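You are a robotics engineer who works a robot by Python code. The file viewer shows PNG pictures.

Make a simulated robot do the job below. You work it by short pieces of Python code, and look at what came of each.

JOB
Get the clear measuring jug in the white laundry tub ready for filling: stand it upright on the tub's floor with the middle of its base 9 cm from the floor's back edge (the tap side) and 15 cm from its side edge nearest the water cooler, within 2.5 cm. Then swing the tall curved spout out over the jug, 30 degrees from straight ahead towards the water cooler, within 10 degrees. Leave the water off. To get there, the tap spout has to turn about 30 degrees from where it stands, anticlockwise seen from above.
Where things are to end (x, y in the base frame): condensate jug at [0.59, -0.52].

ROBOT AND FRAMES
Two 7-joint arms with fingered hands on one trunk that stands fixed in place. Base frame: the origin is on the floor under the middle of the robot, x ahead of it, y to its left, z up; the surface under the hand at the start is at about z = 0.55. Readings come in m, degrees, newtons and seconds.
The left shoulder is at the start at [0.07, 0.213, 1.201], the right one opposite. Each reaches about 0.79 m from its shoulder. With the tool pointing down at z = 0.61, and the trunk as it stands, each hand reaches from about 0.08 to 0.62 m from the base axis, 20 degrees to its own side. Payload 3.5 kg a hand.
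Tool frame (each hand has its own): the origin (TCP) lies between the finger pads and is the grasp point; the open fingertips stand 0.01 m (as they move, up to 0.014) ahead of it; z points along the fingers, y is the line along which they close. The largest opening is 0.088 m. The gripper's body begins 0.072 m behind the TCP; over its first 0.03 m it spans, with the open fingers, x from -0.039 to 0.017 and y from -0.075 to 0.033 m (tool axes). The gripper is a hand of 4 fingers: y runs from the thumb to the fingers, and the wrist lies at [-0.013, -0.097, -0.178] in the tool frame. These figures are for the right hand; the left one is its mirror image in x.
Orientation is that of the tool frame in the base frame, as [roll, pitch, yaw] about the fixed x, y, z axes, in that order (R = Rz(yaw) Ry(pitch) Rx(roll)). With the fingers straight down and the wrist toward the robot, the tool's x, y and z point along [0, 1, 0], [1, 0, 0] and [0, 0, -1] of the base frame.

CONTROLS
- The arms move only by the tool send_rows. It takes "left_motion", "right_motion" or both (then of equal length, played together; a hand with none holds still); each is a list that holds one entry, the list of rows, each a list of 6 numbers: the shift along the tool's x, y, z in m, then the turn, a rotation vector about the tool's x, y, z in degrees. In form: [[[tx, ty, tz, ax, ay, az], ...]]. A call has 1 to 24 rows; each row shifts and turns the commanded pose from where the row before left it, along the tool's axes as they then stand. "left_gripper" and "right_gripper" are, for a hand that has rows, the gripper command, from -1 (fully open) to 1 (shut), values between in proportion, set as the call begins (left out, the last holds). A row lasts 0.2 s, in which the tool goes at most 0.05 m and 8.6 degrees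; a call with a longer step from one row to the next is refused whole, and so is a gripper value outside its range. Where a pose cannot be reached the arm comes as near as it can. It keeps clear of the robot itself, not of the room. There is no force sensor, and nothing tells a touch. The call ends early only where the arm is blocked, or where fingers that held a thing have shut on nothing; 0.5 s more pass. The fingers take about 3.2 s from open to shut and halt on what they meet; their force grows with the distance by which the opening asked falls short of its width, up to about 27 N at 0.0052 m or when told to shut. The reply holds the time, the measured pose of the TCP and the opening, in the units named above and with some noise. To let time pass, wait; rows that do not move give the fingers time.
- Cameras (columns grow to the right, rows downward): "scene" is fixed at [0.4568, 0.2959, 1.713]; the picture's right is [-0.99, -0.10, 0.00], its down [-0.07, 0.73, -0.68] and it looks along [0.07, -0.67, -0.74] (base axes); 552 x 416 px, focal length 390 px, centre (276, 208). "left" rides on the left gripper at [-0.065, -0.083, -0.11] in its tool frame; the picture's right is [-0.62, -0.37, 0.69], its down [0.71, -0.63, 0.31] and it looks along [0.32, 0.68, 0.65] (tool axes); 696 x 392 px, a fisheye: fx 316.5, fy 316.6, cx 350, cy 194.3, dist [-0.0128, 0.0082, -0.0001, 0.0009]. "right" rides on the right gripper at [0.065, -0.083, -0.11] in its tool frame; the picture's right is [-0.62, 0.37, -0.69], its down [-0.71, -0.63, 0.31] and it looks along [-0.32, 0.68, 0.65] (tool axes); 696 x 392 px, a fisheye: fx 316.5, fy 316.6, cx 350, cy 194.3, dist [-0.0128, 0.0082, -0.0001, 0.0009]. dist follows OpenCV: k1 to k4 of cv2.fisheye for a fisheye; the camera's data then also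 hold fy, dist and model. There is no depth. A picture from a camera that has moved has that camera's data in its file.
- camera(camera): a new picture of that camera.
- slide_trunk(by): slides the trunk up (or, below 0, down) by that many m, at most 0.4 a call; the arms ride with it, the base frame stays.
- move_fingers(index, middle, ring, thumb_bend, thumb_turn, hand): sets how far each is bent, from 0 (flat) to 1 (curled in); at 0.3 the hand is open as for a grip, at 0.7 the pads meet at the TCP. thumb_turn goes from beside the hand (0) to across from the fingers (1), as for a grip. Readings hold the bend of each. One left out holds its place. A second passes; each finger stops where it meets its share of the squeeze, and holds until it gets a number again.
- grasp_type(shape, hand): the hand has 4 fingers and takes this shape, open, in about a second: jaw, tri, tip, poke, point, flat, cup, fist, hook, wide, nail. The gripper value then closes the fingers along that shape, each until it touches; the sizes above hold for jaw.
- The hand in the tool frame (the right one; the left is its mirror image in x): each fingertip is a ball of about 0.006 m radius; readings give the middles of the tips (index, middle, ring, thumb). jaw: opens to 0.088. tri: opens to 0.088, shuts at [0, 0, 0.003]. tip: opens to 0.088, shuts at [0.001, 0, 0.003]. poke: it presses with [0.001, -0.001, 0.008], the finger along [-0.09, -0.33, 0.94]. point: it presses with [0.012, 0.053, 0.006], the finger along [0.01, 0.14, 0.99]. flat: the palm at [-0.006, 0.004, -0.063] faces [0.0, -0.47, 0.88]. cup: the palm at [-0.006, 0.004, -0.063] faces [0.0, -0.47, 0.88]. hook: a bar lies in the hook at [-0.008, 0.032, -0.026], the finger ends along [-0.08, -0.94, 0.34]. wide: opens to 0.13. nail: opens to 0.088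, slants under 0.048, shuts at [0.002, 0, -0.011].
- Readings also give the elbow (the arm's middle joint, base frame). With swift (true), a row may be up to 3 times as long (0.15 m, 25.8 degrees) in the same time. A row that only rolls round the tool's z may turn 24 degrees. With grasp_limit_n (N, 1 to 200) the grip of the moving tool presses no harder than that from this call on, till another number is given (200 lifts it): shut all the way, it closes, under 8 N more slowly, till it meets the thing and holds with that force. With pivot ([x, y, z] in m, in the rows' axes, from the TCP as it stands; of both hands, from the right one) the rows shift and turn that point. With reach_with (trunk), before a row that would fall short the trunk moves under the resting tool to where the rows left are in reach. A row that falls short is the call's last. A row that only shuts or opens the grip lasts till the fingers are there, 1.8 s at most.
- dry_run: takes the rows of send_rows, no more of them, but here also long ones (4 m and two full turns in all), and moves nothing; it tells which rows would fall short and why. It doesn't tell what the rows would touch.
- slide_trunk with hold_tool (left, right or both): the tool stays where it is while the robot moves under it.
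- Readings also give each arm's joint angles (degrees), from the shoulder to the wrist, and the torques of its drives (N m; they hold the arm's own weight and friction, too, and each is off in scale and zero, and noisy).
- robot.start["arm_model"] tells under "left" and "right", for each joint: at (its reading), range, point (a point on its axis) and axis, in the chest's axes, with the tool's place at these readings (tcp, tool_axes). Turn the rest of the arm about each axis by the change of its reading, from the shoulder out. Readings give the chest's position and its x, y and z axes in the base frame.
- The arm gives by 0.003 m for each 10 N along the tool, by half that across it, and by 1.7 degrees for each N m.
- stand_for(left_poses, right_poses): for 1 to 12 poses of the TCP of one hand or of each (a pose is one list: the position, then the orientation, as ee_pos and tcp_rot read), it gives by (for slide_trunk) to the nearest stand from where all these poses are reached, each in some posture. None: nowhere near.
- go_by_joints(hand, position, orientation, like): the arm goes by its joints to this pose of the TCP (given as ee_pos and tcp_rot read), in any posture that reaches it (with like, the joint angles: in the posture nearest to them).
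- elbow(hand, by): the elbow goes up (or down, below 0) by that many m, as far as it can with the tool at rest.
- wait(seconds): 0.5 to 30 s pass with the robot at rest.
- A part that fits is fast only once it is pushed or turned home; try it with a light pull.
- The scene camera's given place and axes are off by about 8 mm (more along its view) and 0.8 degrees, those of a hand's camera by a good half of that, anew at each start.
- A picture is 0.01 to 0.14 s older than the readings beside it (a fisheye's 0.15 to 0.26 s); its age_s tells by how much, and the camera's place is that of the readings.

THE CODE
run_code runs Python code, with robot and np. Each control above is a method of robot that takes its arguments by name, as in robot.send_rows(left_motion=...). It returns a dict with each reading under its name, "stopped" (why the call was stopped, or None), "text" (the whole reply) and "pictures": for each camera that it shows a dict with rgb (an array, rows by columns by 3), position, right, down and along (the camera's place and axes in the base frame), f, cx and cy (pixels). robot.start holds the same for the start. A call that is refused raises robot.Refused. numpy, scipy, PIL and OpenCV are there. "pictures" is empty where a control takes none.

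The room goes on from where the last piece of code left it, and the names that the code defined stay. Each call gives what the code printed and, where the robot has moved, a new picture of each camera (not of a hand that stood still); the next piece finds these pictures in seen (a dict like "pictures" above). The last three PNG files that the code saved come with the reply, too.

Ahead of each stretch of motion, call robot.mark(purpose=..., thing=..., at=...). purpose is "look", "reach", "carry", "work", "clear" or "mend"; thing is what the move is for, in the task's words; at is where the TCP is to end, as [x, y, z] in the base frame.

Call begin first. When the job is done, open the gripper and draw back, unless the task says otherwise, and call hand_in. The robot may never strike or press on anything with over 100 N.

Request:
begin()

```text
The code runs in /workdir/runs/start0.
time: 0.0
left_ee_pos: [0.4411, -0.0643, 1.2672]
left_tcp_rot: [-179.9, -0.2, 90.0]
left_opening: 0.0876
left_shape: jaw
left_bend: [0.3, 0.3, 0.3, 0.3, 0.97]
left_fingertips: [[-0.005, 0.0494, 0.0018], [0.0092, 0.0501, 0.0032], [0.0222, 0.0492, 0.0007], [-0.0003, -0.05, 0.001]]
left_joint angles: [159.6, -6.4, 66.7, 83.6, 66.5, -35.1, 0.6]
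left_joint torques: [8.07, 6.52, 1.79, -4.65, 0.02, 0.47, 0.02]
left_elbow: [0.1838, 0.1548, 1.4687]
right_ee_pos: [0.2889, -0.4119, 1.2158]
right_tcp_rot: [180.0, 0.1, 90.1]
right_opening: 0.0875
right_shape: jaw
right_bend: [0.3, 0.3, 0.3, 0.3, 0.97]
right_fingertips: [[0.0057, 0.0486, 0.0023], [-0.0093, 0.0498, 0.0027], [-0.0234, 0.0496, 0.0002], [0.0001, -0.0502, 0.0014]]
right_joint angles: [166.4, -10.4, -89.4, 125.9, -70.1, -34.6, -31.6]
right_joint torques: [4.53, -3.33, -1.65, -4.68, -0.48, 0.35, 0.04]
right_elbow: [0.14, -0.1853, 1.4874]
trunk travel left (down, up): [-0.764, 0.076]
chest position: [0.002, -0.0007, 1.2012]
chest axes: [[1.0, 0.0004, -0.0018], [-0.0004, 1.0, 0.0012], [0.0018, -0.0012, 1.0]]
at 0 s; pictures: scene, right, left
```

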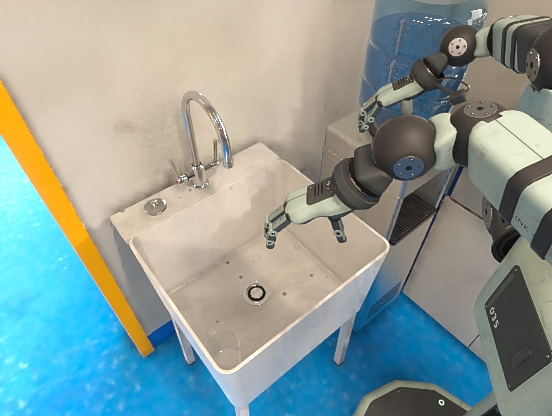

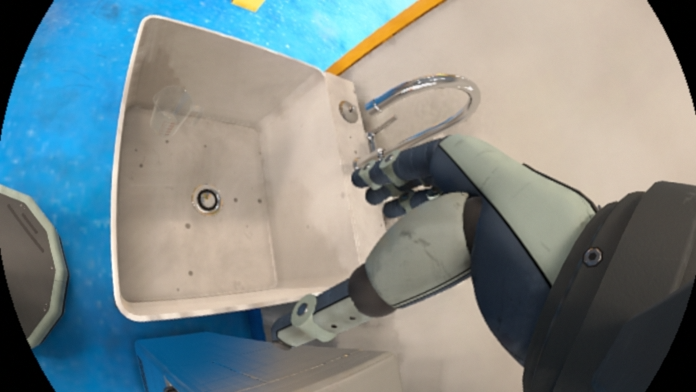

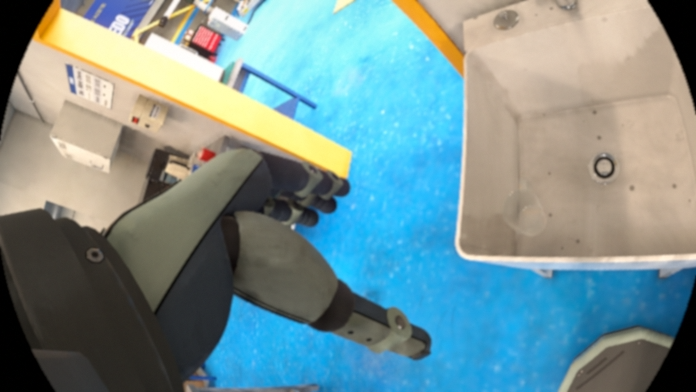

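```python
import numpy as np, cv2
from PIL import Image
S=robot.start
print(S.keys())
for k,p in S['pictures'].items():
    print(k,{a:(b if a!='rgb' else b.shape) for a,b in p.items()})
print(S['arm_model'])
def crop(p,box,s,name):
    im=Image.fromarray(p['rgb'] if isinstance(p,dict) else p).crop(box)
    im=im.resize((im.width*s,im.height*s),Image.BICUBIC); im.save(name)
P0=S['pictures']
crop(P0['scene'],(90,70,410,416),3,'a.png')
crop(P0['right'],(90,0,500,340),3,'b.png')
crop(P0['left'],(430,0,696,300),4,'c.png')
```

```text
dict_keys(['stopped', 'text', 'time', 'left_ee_pos', 'left_tcp_rot', 'left_opening', 'left_shape', 'left_bend', 'left_fingertips', 'left_joint angles', 'left_joint torques', 'left_elbow', 'right_ee_pos', 'right_tcp_rot', 'right_opening', 'right_shape', 'right_bend', 'right_fingertips', 'right_joint angles', 'right_joint torques', 'right_elbow', 'trunk travel left (down, up)', 'chest position', 'chest axes', 'pictures', 'arm_model'])
scene {'position': array([0.4568, 0.2959, 1.713 ]), 'right': array([-0.9948, -0.1017,  0.    ]), 'down': array([-0.075 ,  0.7334, -0.6757]), 'along': array([ 0.0687, -0.6722, -0.7372]), 'f': 389.9, 'cx': 276.0, 'cy': 208.0, 'age_s': 0.042, 'rgb': (416, 552, 3)}
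right {'position': array([ 0.2047, -0.3465,  1.3259]), 'right': array([ 0.3711, -0.6198,  0.6915]), 'down': array([-0.6293, -0.7154, -0.3036]), 'along': array([ 0.6828, -0.3225, -0.6555]), 'f': 316.5, 'cx': 350.0, 'cy': 194.3, 'fy': 316.6, 'dist': array([-0.0128,  0.0082, -0.0001,  0.0009]), 'model': 'fisheye', 'age_s': 0.249, 'rgb': (392, 696, 3)}
left {'position': array([ 0.3596, -0.1311,  1.3766]), 'right': array([-0.3678, -0.6191, -0.6938]), 'down': array([-0.6307,  0.7144, -0.3031]), 'along': array([ 0.6833,  0.3261, -0.6532]), 'f': 316.5, 'cx': 350.0, 'cy': 194.3, 'fy': 316.6, 'dist': array([-0.0128,  0.0082, -0.0001,  0.0009]), 'model': 'fisheye', 'age_s': 0.197, 'rgb': (392, 696, 3)}
{'left': {'at': [159.62, -6.42, 66.69, 83.55, 66.51, -35.12, 0.63], 'range': [[-66.0, 170.0], [-23.0, 147.0], [-147.0, 147.0], [2.0, 144.0], [-84.0, 84.0], [-115.0, 115.0], [-172.0, 172.0]], 'point': [[0.0678, 0.1469, 0.0001], [0.0678, 0.2144, 0.0], [0.0983, 0.2046, 0.0826], [0.1791, 0.1553, 0.2684], [0.2704, -0.0487, 0.268], [0.3393, -0.0491, 0.246], [0.3725, -0.0492, 0.2021]], 'axis': [[0.0, -1.0, 0.0012], [-0.938, 0.0004, 0.3466], [-0.3444, 0.1106, -0.9323], [0.8768, 0.3928, -0.2773], [0.3046, -0.0074, 0.9525], [-0.0083, -1.0, -0.0052], [-0.6038, 0.0009, 0.7971]], 'slides': [False, False, False, False, False, False, False], 'tcp': [0.4366, -0.0619, 0.0684], 'tool_axes': [[-0.0005, 1.0, -0.0014], [1.0, 0.0005, 0.0025], [0.0025, -0.0014, -1.0]]}, 'right': {'at': [166.44, -10.36, -89.43, 125.87, -70.13, -34.62, -31.6], 'range': [[-66.0, 170.0], [-23.0, 147.0], [-147.0, 147.0], [2.0, 144.0], [-84.0, 84.0], [-115.0, 115.0], [-172.0, 172.0]], 'point': [[0.0678, -0.1439, 0.0005], [0.0678, -0.2114, 0.0005], [0.0881, -0.1954, 0.0852], [0.1369, -0.1864, 0.2878], [0.1226, -0.3989, 0.2202], [0.1865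, -0.4205, 0.1939], [0.2197, -0.4205, 0.1501]], 'axis': [[0.0, -1.0, 0.0012], [0.9725, -0.0003, -0.2328], [0.229, 0.1811, 0.9564], [0.9721, 0.0095, -0.2345], [-0.2158, 0.4295, -0.8769], [-0.4172, -0.8525, -0.3149], [0.6039, -0.0011, -0.797]], 'slides': [False, False, False, False, False, False, False], 'tcp': [0.2838, -0.4081, 0.0163], 'tool_axes': [[-0.0005, 1.0, -0.0018], [1.0, 0.0005, 0.0026], [0.0026, -0.0018, -1.0]]}}
at 0 s; pictures: a.png, b.png, c.png
```

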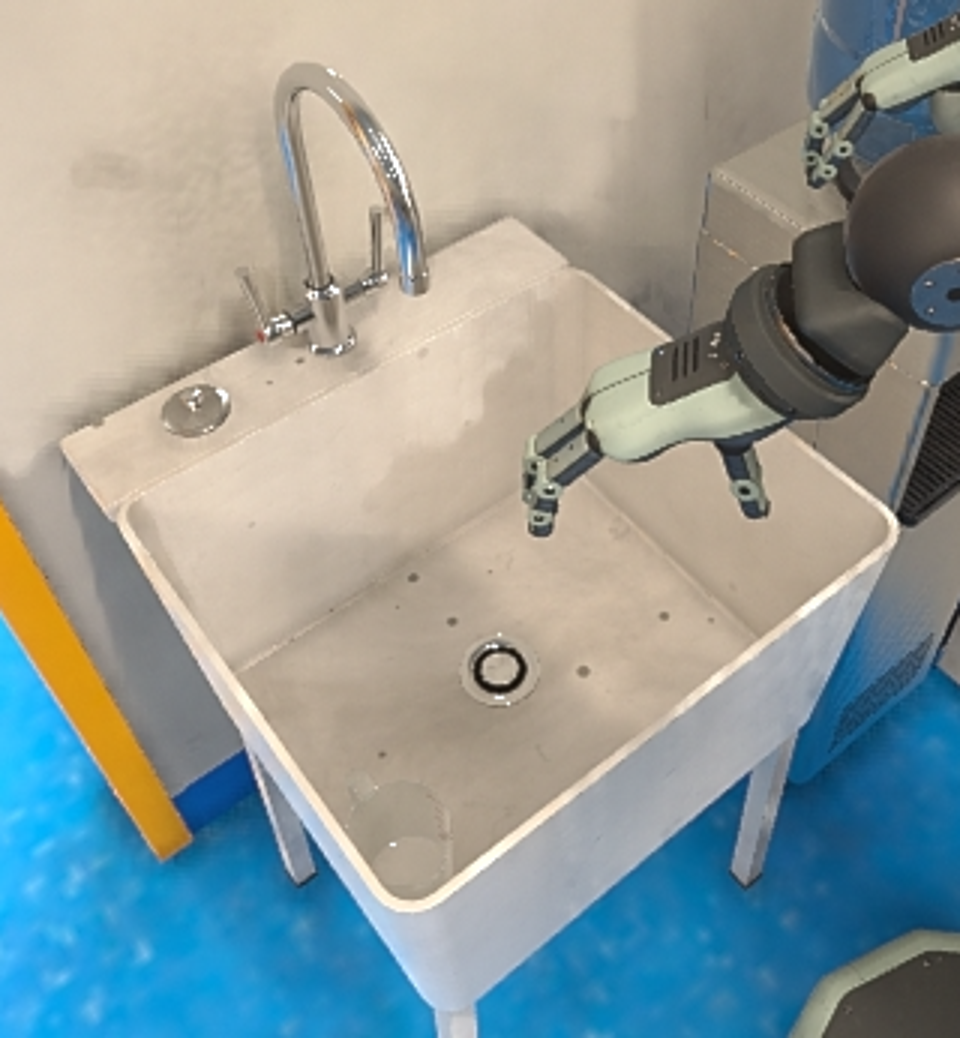

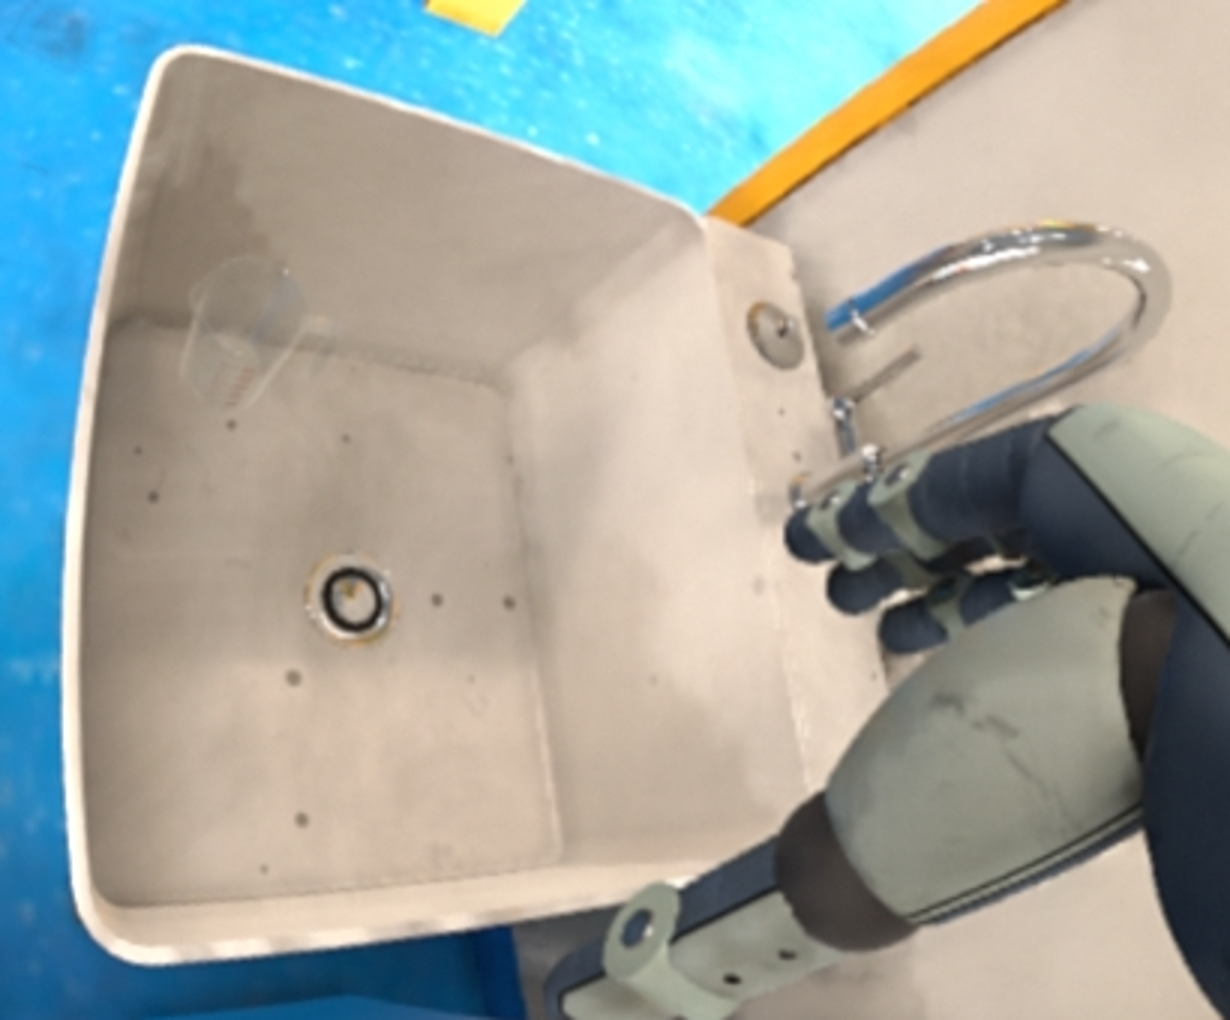

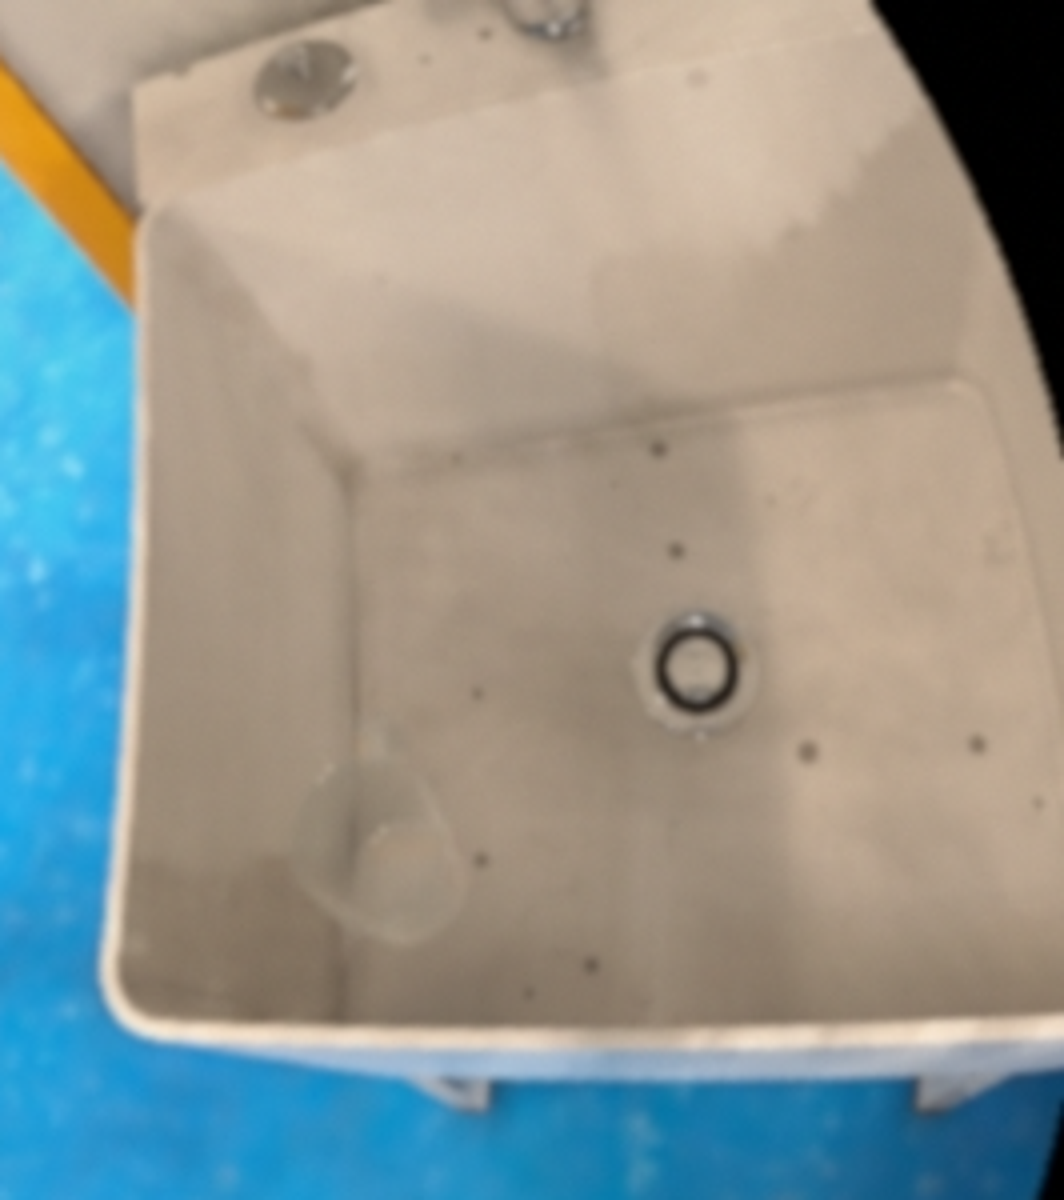

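```python
from scipy.spatial.transform import Rotation as Rot
from scipy.optimize import least_squares
def ray(p,u,v):
    x=(u-p['cx'])/p['f']; y=(v-p['cy'])/p.get('fy',p['f'])
    if p.get('model')=='fisheye':
        td=np.hypot(x,y); th=td; k=p['dist']
        for _ in range(20):
            th=td/(1+k[0]*th**2+k[1]*th**4+k[2]*th**6+k[3]*th**8)
        d=np.array([x/td*np.sin(th),y/td*np.sin(th),np.cos(th)])
    else:
        d=np.array([x,y,1.]); d/=np.linalg.norm(d)
    return np.array(p['position']), d[0]*p['right']+d[1]*p['down']+d[2]*p['along']
def proj(p,X):
    X=np.atleast_2d(X)-p['position']
    x=X@p['right']; y=X@p['down']; z=X@p['along']
    if p.get('model')=='fisheye':
        r=np.hypot(x,y)+1e-12; th=np.arctan2(r,z); k=p['dist']
        td=th*(1+k[0]*th**2+k[1]*th**4+k[2]*th**6+k[3]*th**8)
        return np.stack([p['cx']+p['f']*td*x/r,p['cy']+p['fy']*td*y/r],1)
    return np.stack([p['cx']+p['f']*x/z,p['cy']+p['f']*y/z],1)
def tri(obs):
    A=np.zeros((3,3));b=np.zeros(3)
    for p,u,v in obs:
        o,d=ray(p,u,v); d=d/np.linalg.norm(d); M=np.eye(3)-np.outer(d,d); A+=M;b+=M@o
    X=np.linalg.solve(A,b)
    return X,[np.round(proj(p,X)[0]-[u,v],1) for p,u,v in obs]
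def onz(p,u,v,z):
    o,d=ray(p,u,v); return o+d*(z-o[2])/d[2]
def avg(cam,n=8):
    ps=[robot.camera(camera=cam)['pictures'][cam] for _ in range(n)]
    p=dict(ps[-1]); p['rgb']=np.clip(np.mean([q['rgb'].astype(float) for q in ps],0)+.5,0,255).astype(np.uint8)
    p['fl']=np.mean([q['rgb'].astype(float) for q in ps],0)
    for k in ['position','right','down','along']: p[k]=np.mean([q[k] for q in ps],0)
    return p
A={c:avg(c,10) for c in ['scene','right','left']}
def enh(p,box,s,name,lo=1,hi=99,pts=None,grid=True):
    a=(p['fl'] if 'fl' in p else p['rgb'].astype(float))[box[1]:box[3],box[0]:box[2]]
    l,h=np.percentile(a,lo),np.percentile(a,hi)
    a=np.clip((a-l)/(h-l),0,1)*255
    a=cv2.resize(a,None,fx=s,fy=s,interpolation=cv2.INTER_CUBIC).clip(0,255).astype(np.uint8).copy()
    if grid:
        st=10 if s>=6 else 20
        for u in range((box[0]//st+1)*st,box[2],st):
            x=int((u-box[0]+.5)*s); cv2.line(a,(x,0),(x,8),(255,0,0),1); cv2.putText(a,str(u),(x-12,20),0,.4,(255,0,0),1)
        for v in range((box[1]//st+1)*st,box[3],st):
            y=int((v-box[1]+.5)*s); cv2.line(a,(0,y),(8,y),(255,0,0),1); cv2.putText(a,str(v),(10,y+4),0,.4,(255,0,0),1)
    if pts is not None:
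        for u,v in proj(p,pts):
            cv2.circle(a,(int((u-box[0]+.5)*s),int((v-box[1]+.5)*s)),1,(0,255,0),-1)
    Image.fromarray(a).save(name)
enh(A['scene'],(190,310,270,385),12,'a.png',8,85)
enh(A['right'],(130,70,220,150),12,'b.png')
enh(A['left'],(485,170,570,250),12,'c.png')
print(robot.camera(camera='scene')['text'])
```

```text
taken
at 0 s; pictures: a.png, b.png, c.png
```

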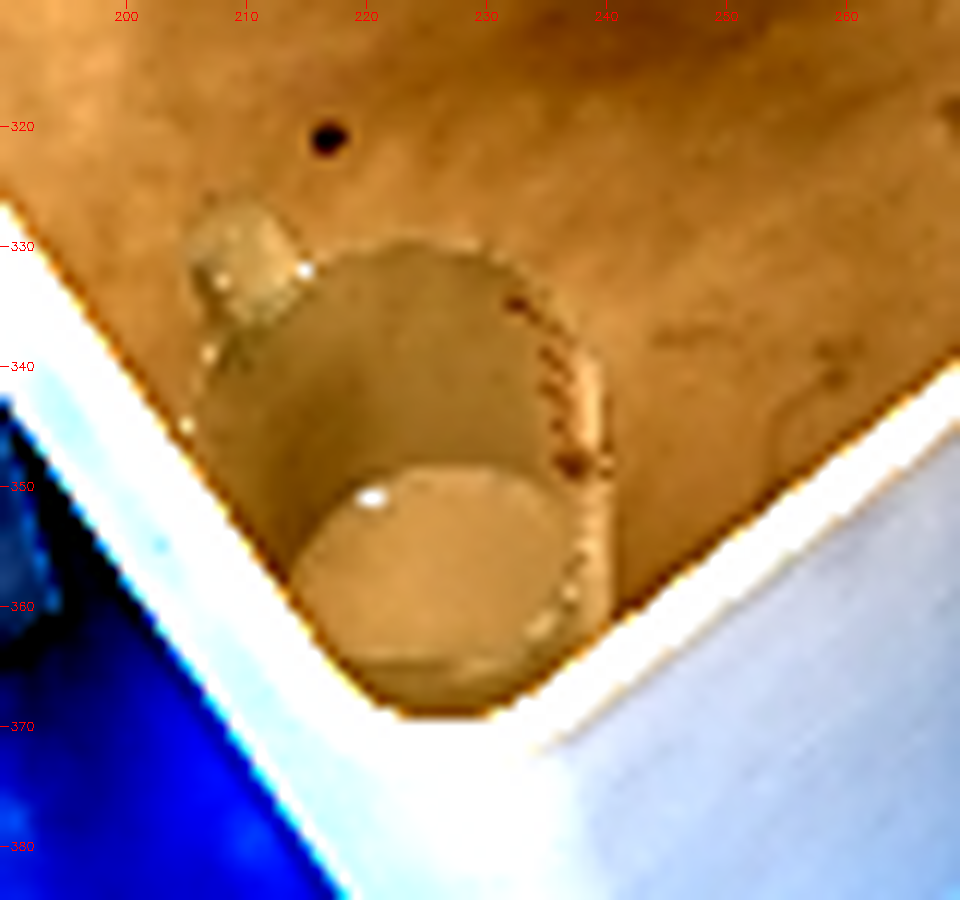

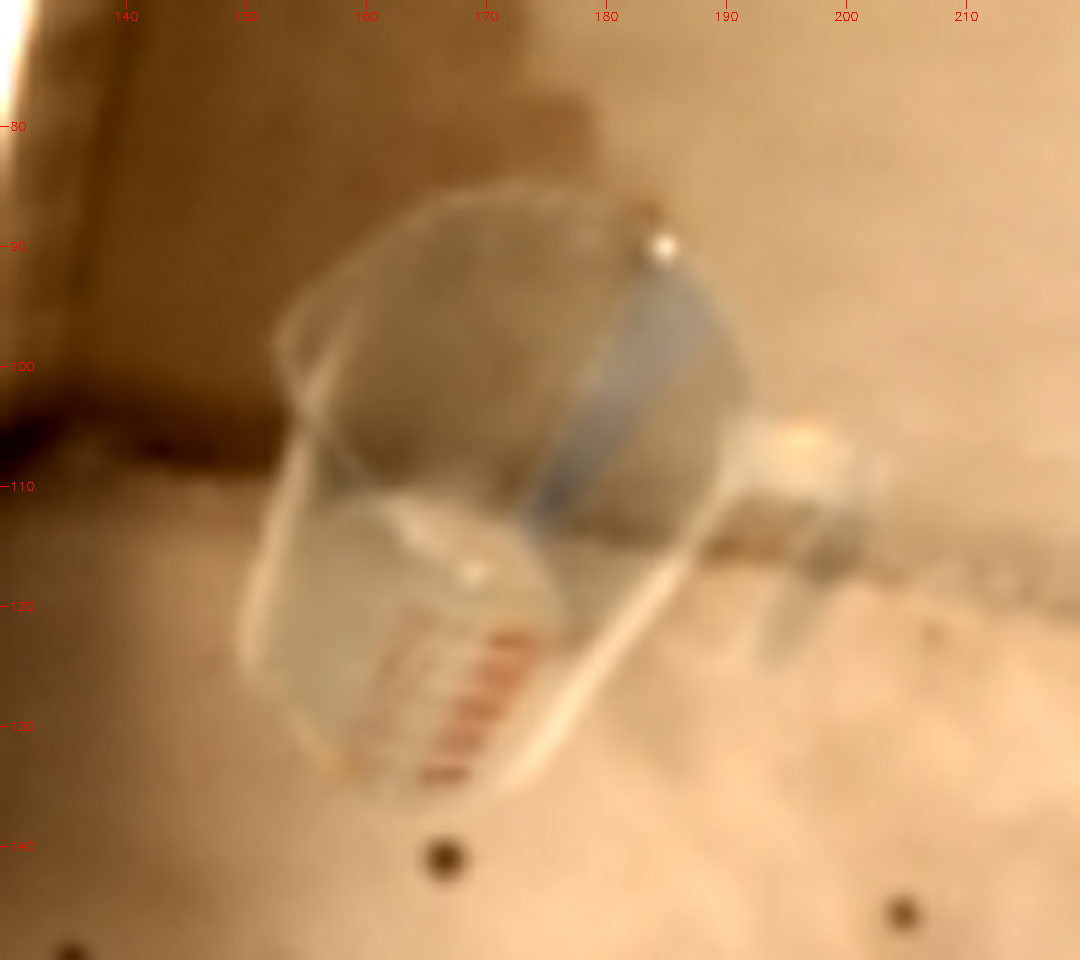

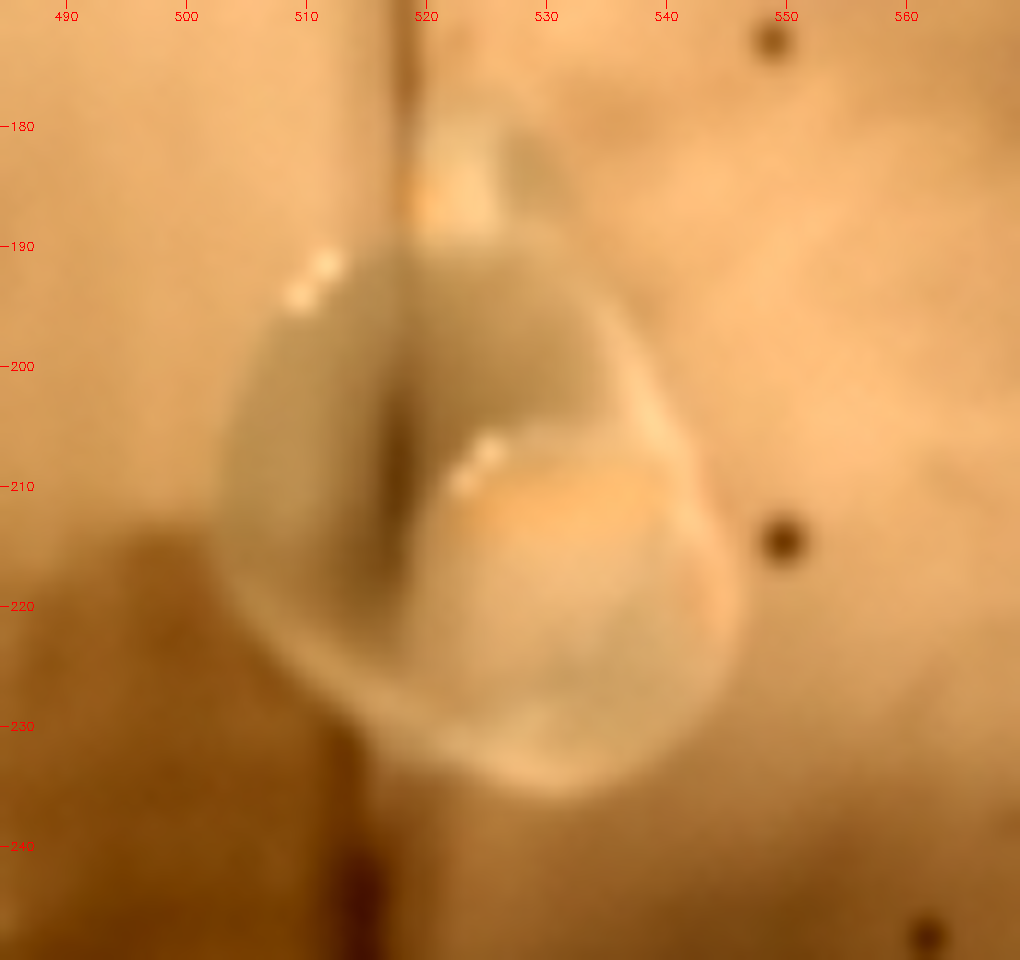

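```python
def spot(p,u,v,r=3):
    g=p['fl'].mean(2) if 'fl' in p else p['rgb'].astype(float).mean(2)
    for _ in range(3):
        iu,iv=int(round(u)),int(round(v))
        w=g[iv-r:iv+r+1,iu-r:iu+r+1]; w=np.clip(np.median(w)-w,0,None); w=np.clip(w-0.3*w.max(),0,None)
        yy,xx=np.mgrid[iv-r:iv+r+1,iu-r:iu+r+1]
        u,v=(w*xx).sum()/w.sum(),(w*yy).sum()/w.sum()
    return u,v
sc=lambda x,y:(90+x/3-.5,70+y/3-.5)
rc=lambda x,y:(90+x/3-.5,y/3-.5)
lc=lambda x,y:(430+x/4-.5,y/4-.5)
M={'s1':(sc(413,577),rc(508,603),lc(658,449)),
's2':(sc(452,622),rc(437,600),lc(677,551)),
's3':(sc(583,671),rc(293,678),lc(808,752)),
's4':(sc(664,616),rc(302,820),lc(977,744)),
's5':(sc(711,620),rc(264,869),lc(1038,803)),
's6':(sc(382,754),rc(346,438),lc(477,693)),
's7':(None,rc(231,425),lc(481,860)),
's8':(None,rc(153,496),lc(590,965)),
's9':(None,rc(138,450),lc(529,993)),
'd1':(sc(299,360),rc(797,456),lc(485,35)),
'd2':(sc(269,382),rc(782,412),lc(425,59)),
'w1':(sc(422,352),rc(759,585),lc(698,77)),
}
cams=['scene','right','left']
OBS={}
for k,v in M.items():
    OBS[k]={c:spot(A[c],*q) for c,q in zip(cams,v) if q}
OBS['drain']={'scene':sc(499.5,668),'right':rc(353,600),'left':lc(698,670)}
OBS['deckL']={'scene':sc(61,443),'left':lc(133,88)}
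for k,o in OBS.items():
    X,e=tri([(A[c],*q) for c,q in o.items()]); print(k,X.round(4),e)
enh(A['scene'],(100,80,290,250),6,'a.png')
enh(A['right'],(310,55,495,205),6,'b.png')
enh(A['scene'],(100,130,400,416),4,'c.png')
```

```text
s1 [ 0.7114 -0.4886  0.5449] [array([ 0.7, -0.1]), array([0.9, 0.6]), array([-1.2,  0.7])]
s2 [ 0.6546 -0.4333  0.5441] [array([ 0.8, -0.1]), array([0.9, 0.6]), array([-1.3,  0.6])]
s3 [ 0.4965 -0.384   0.5445] [array([ 0.8, -0.3]), array([0.8, 0.6]), array([-1.4,  0.7])]
s4 [ 0.4091 -0.4655  0.5467] [array([ 0.6, -0.4]), array([0.8, 0.6]), array([-1.4,  0.8])]
s5 [ 0.3546 -0.4656  0.547 ] [array([ 0.6, -0.4]), array([0.7, 0.5]), array([-1.3,  0.8])]
s6 [ 0.702  -0.2617  0.5423] [array([ 0.9, -0.1]), array([0.8, 0.7]), array([-1.4,  0.5])]
s7 [ 0.6094 -0.1825  0.5611] [array([ 0.5, -0. ]), array([0.1, 0.5])]
s8 [ 0.5075 -0.1879  0.5611] [array([ 0.4, -0. ]), array([0. , 0.5])]
s9 [ 0.5244 -0.1477  0.5605] [array([ 0.5, -0. ]), array([0.1, 0.5])]
d1 [ 0.8094 -0.5337  0.8564] [array([0.7, 0.4]), array([1. , 0.5]), array([-1.1,  0.4])]
d2 [ 0.8326 -0.4996  0.8557] [array([0.8, 0.4]), array([1.1, 0.6]), array([-1.2,  0.3])]
w1 [ 0.6883 -0.5707  0.8438] [array([0.7, 0.2]), array([1. , 0.5]), array([-1.1,  0.4])]
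drain [ 0.59   -0.3761  0.5464] [array([1. , 0.1]), array([1. , 0.5]), array([-1.4,  0.3])]
deckL [ 1.0232 -0.4098  0.8442] [array([ 0., -0.]), array([0., 0.])]
at 0 s; pictures: a.png, b.png, c.png
```

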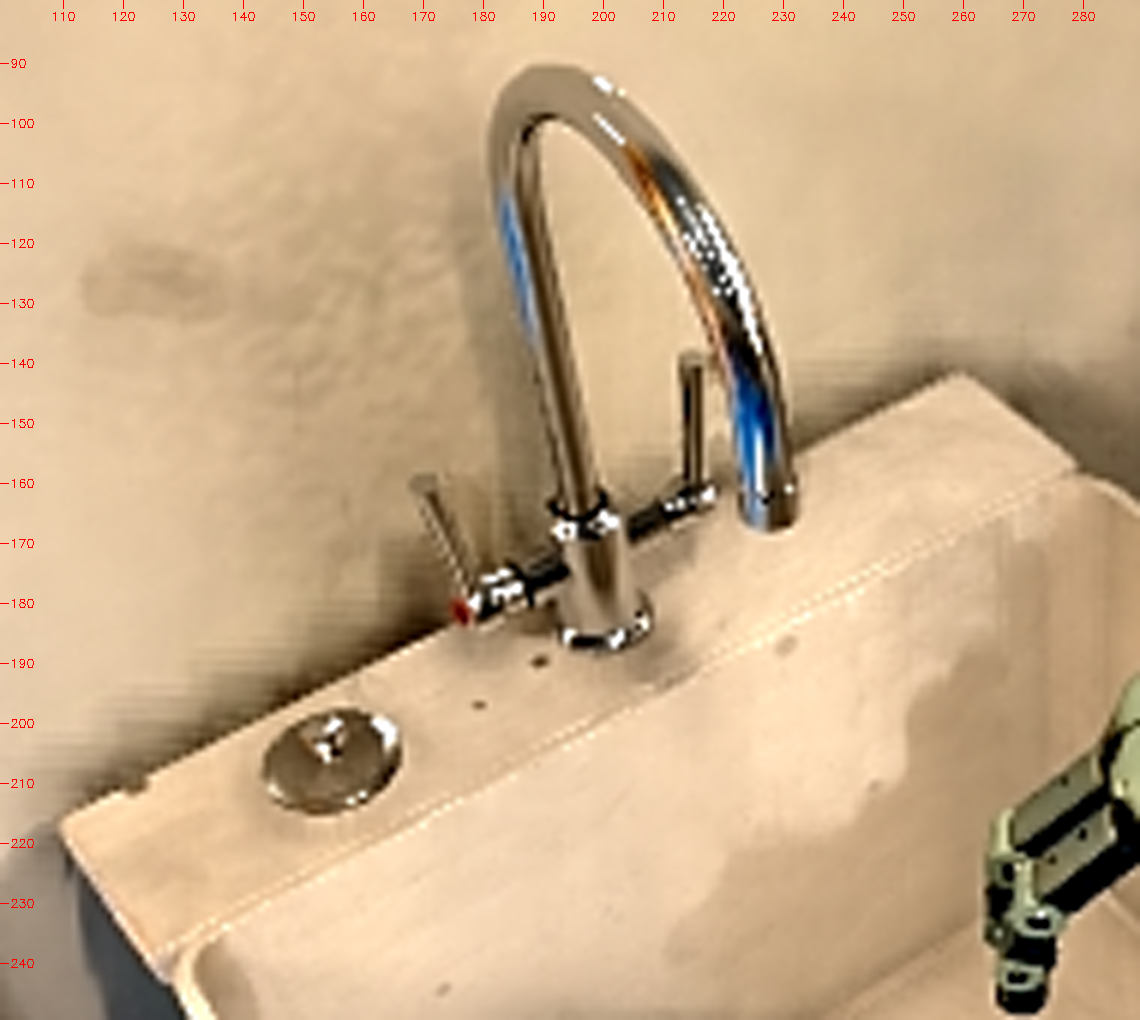

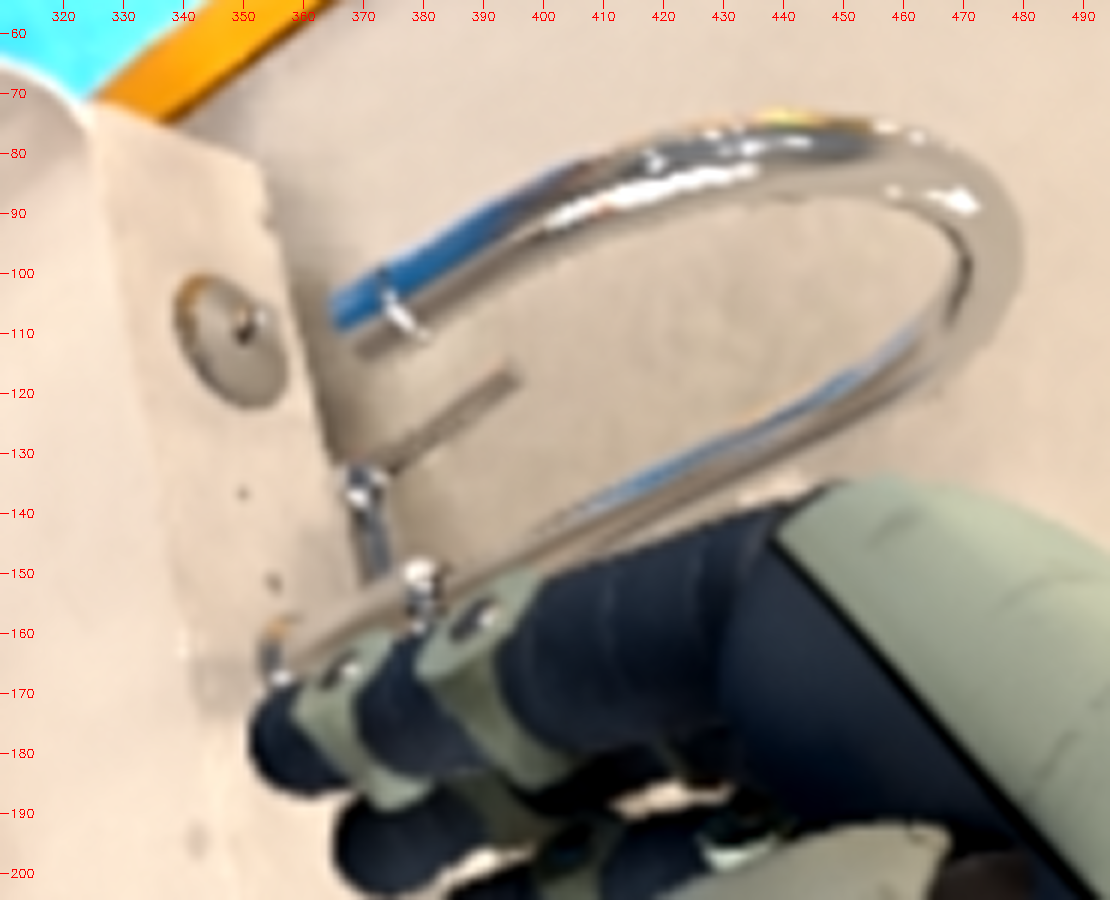

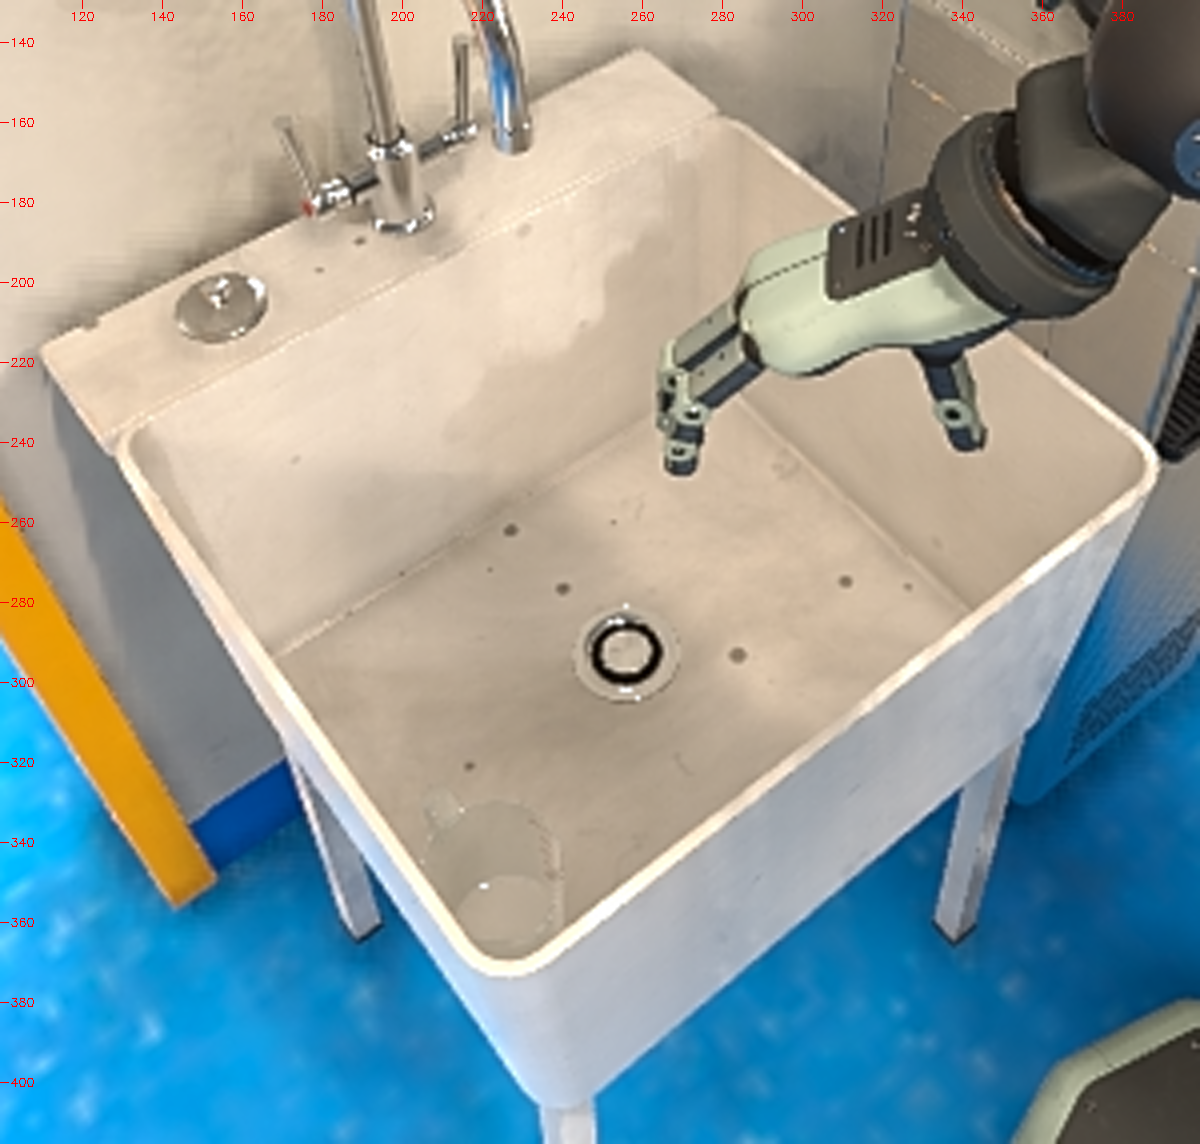

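```python
def Rm(rpy): return Rot.from_euler('xyz',rpy,degrees=True).as_matrix()
def adj(p,x):
    q=dict(p); B=np.stack([p['right'],p['down'],p['along']],1)
    U,_,Vt=np.linalg.svd(B); B=U@Vt
    q['position']=p['position']+B@x[:3]; B2=B@Rot.from_rotvec(x[3:6]).as_matrix()
    q['right'],q['down'],q['along']=B2.T; return q
def tips(r,h): return np.array(r[h+'_ee_pos'])+np.array(r[h+'_fingertips'])@Rm(r[h+'_tcp_rot']).T
for h in ['left','right']:
    print(h,proj(A['scene'],tips(S,h)).round(1),proj(A[h],tips(S,h)).round(1))
keys=list(OBS)
def res(x):
    C={c:adj(A[c],x[6*i:6*i+6]) for i,c in enumerate(cams)}
    r=[]
    for i,c in enumerate(cams):
        s=1 if c=='scene' else .55
        r+=list(x[6*i:6*i+3]/(0.006*s))+list(x[6*i+3:6*i+6]/np.radians(.55*s))
    zf=x[18]; r.append((zf-.55)/.004)
    for j,k in enumerate(keys):
        X=x[19+3*j:22+3*j]
        for c,q in OBS[k].items(): r+=list((proj(C[c],X)[0]-q)/(.25 if k[0] in 's' or k in('d1','d2') else .6))
        if k[0]=='s': r.append((X[2]-zf)/.001)
    return np.array(r)
x0=np.r_[np.zeros(18),.55,np.concatenate([tri([(A[c],*q) for c,q in OBS[k].items()])[0] for k in keys])]
sol=least_squares(res,x0); x=sol.x
print(sol.cost,x[18]); CAL={c:x[6*i:6*i+6] for i,c in enumerate(cams)}
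for c in cams: print(c,CAL[c][:3].round(4),np.degrees(CAL[c][3:]).round(2))
PT={k:x[19+3*j:22+3*j] for j,k in enumerate(keys)}
for k in keys: print(k,PT[k].round(4))
C={c:adj(A[c],CAL[c]) for c in cams}
enh(C['scene'],(250,100,400,260),7,'a.png',pts=np.r_[tips(S,'left'),tips(S,'right')])
enh(C['right'],(260,150,440,360),5,'b.png',pts=tips(S,'right'))
enh(C['left'],(270,150,450,370),5,'c.png',pts=tips(S,'left'))
```

```text
left [[278.4 229.7]
 [277.  237.7]
 [276.7 243.8]
 [346.1 237.1]] [[334.1 186.2]
 [321.  203.4]
 [305.8 218.3]
 [409.2 346.4]]
right [[365.1 129.1]
 [364.1 125. ]
 [364.1 120.3]
 [412.  129.9]] [[364.6 182.6]
 [380.  199.8]
 [396.3 215. ]
 [291.  340.2]]
2.9244689253445295 0.548471468471403
scene [0.0015 0.0017 0.0053] [ 0.07  0.02 -0.15]
right [ 0.0009 -0.0002 -0.0008] [0.   0.09 0.03]
left [-0.0017 -0.0001 -0.0002] [-0.03 -0.24  0.14]
s1 [ 0.7102 -0.4863  0.5486]
s2 [ 0.6533 -0.4311  0.5484]
s3 [ 0.4961 -0.3821  0.5484]
s4 [ 0.4093 -0.464   0.5486]
s5 [ 0.355  -0.4642  0.5486]
s6 [ 0.6999 -0.26    0.5483]
s7 [ 0.6169 -0.1796  0.5484]
s8 [ 0.5131 -0.185   0.5484]
s9 [ 0.5302 -0.1441  0.5484]
d1 [ 0.8076 -0.5314  0.8587]
d2 [ 0.8304 -0.4973  0.8583]
w1 [ 0.6874 -0.5688  0.8453]
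drain [ 0.589  -0.374   0.5505]
deckL [ 1.0116 -0.4005  0.8553]
at 0 s; pictures: a.png, b.png, c.png
```

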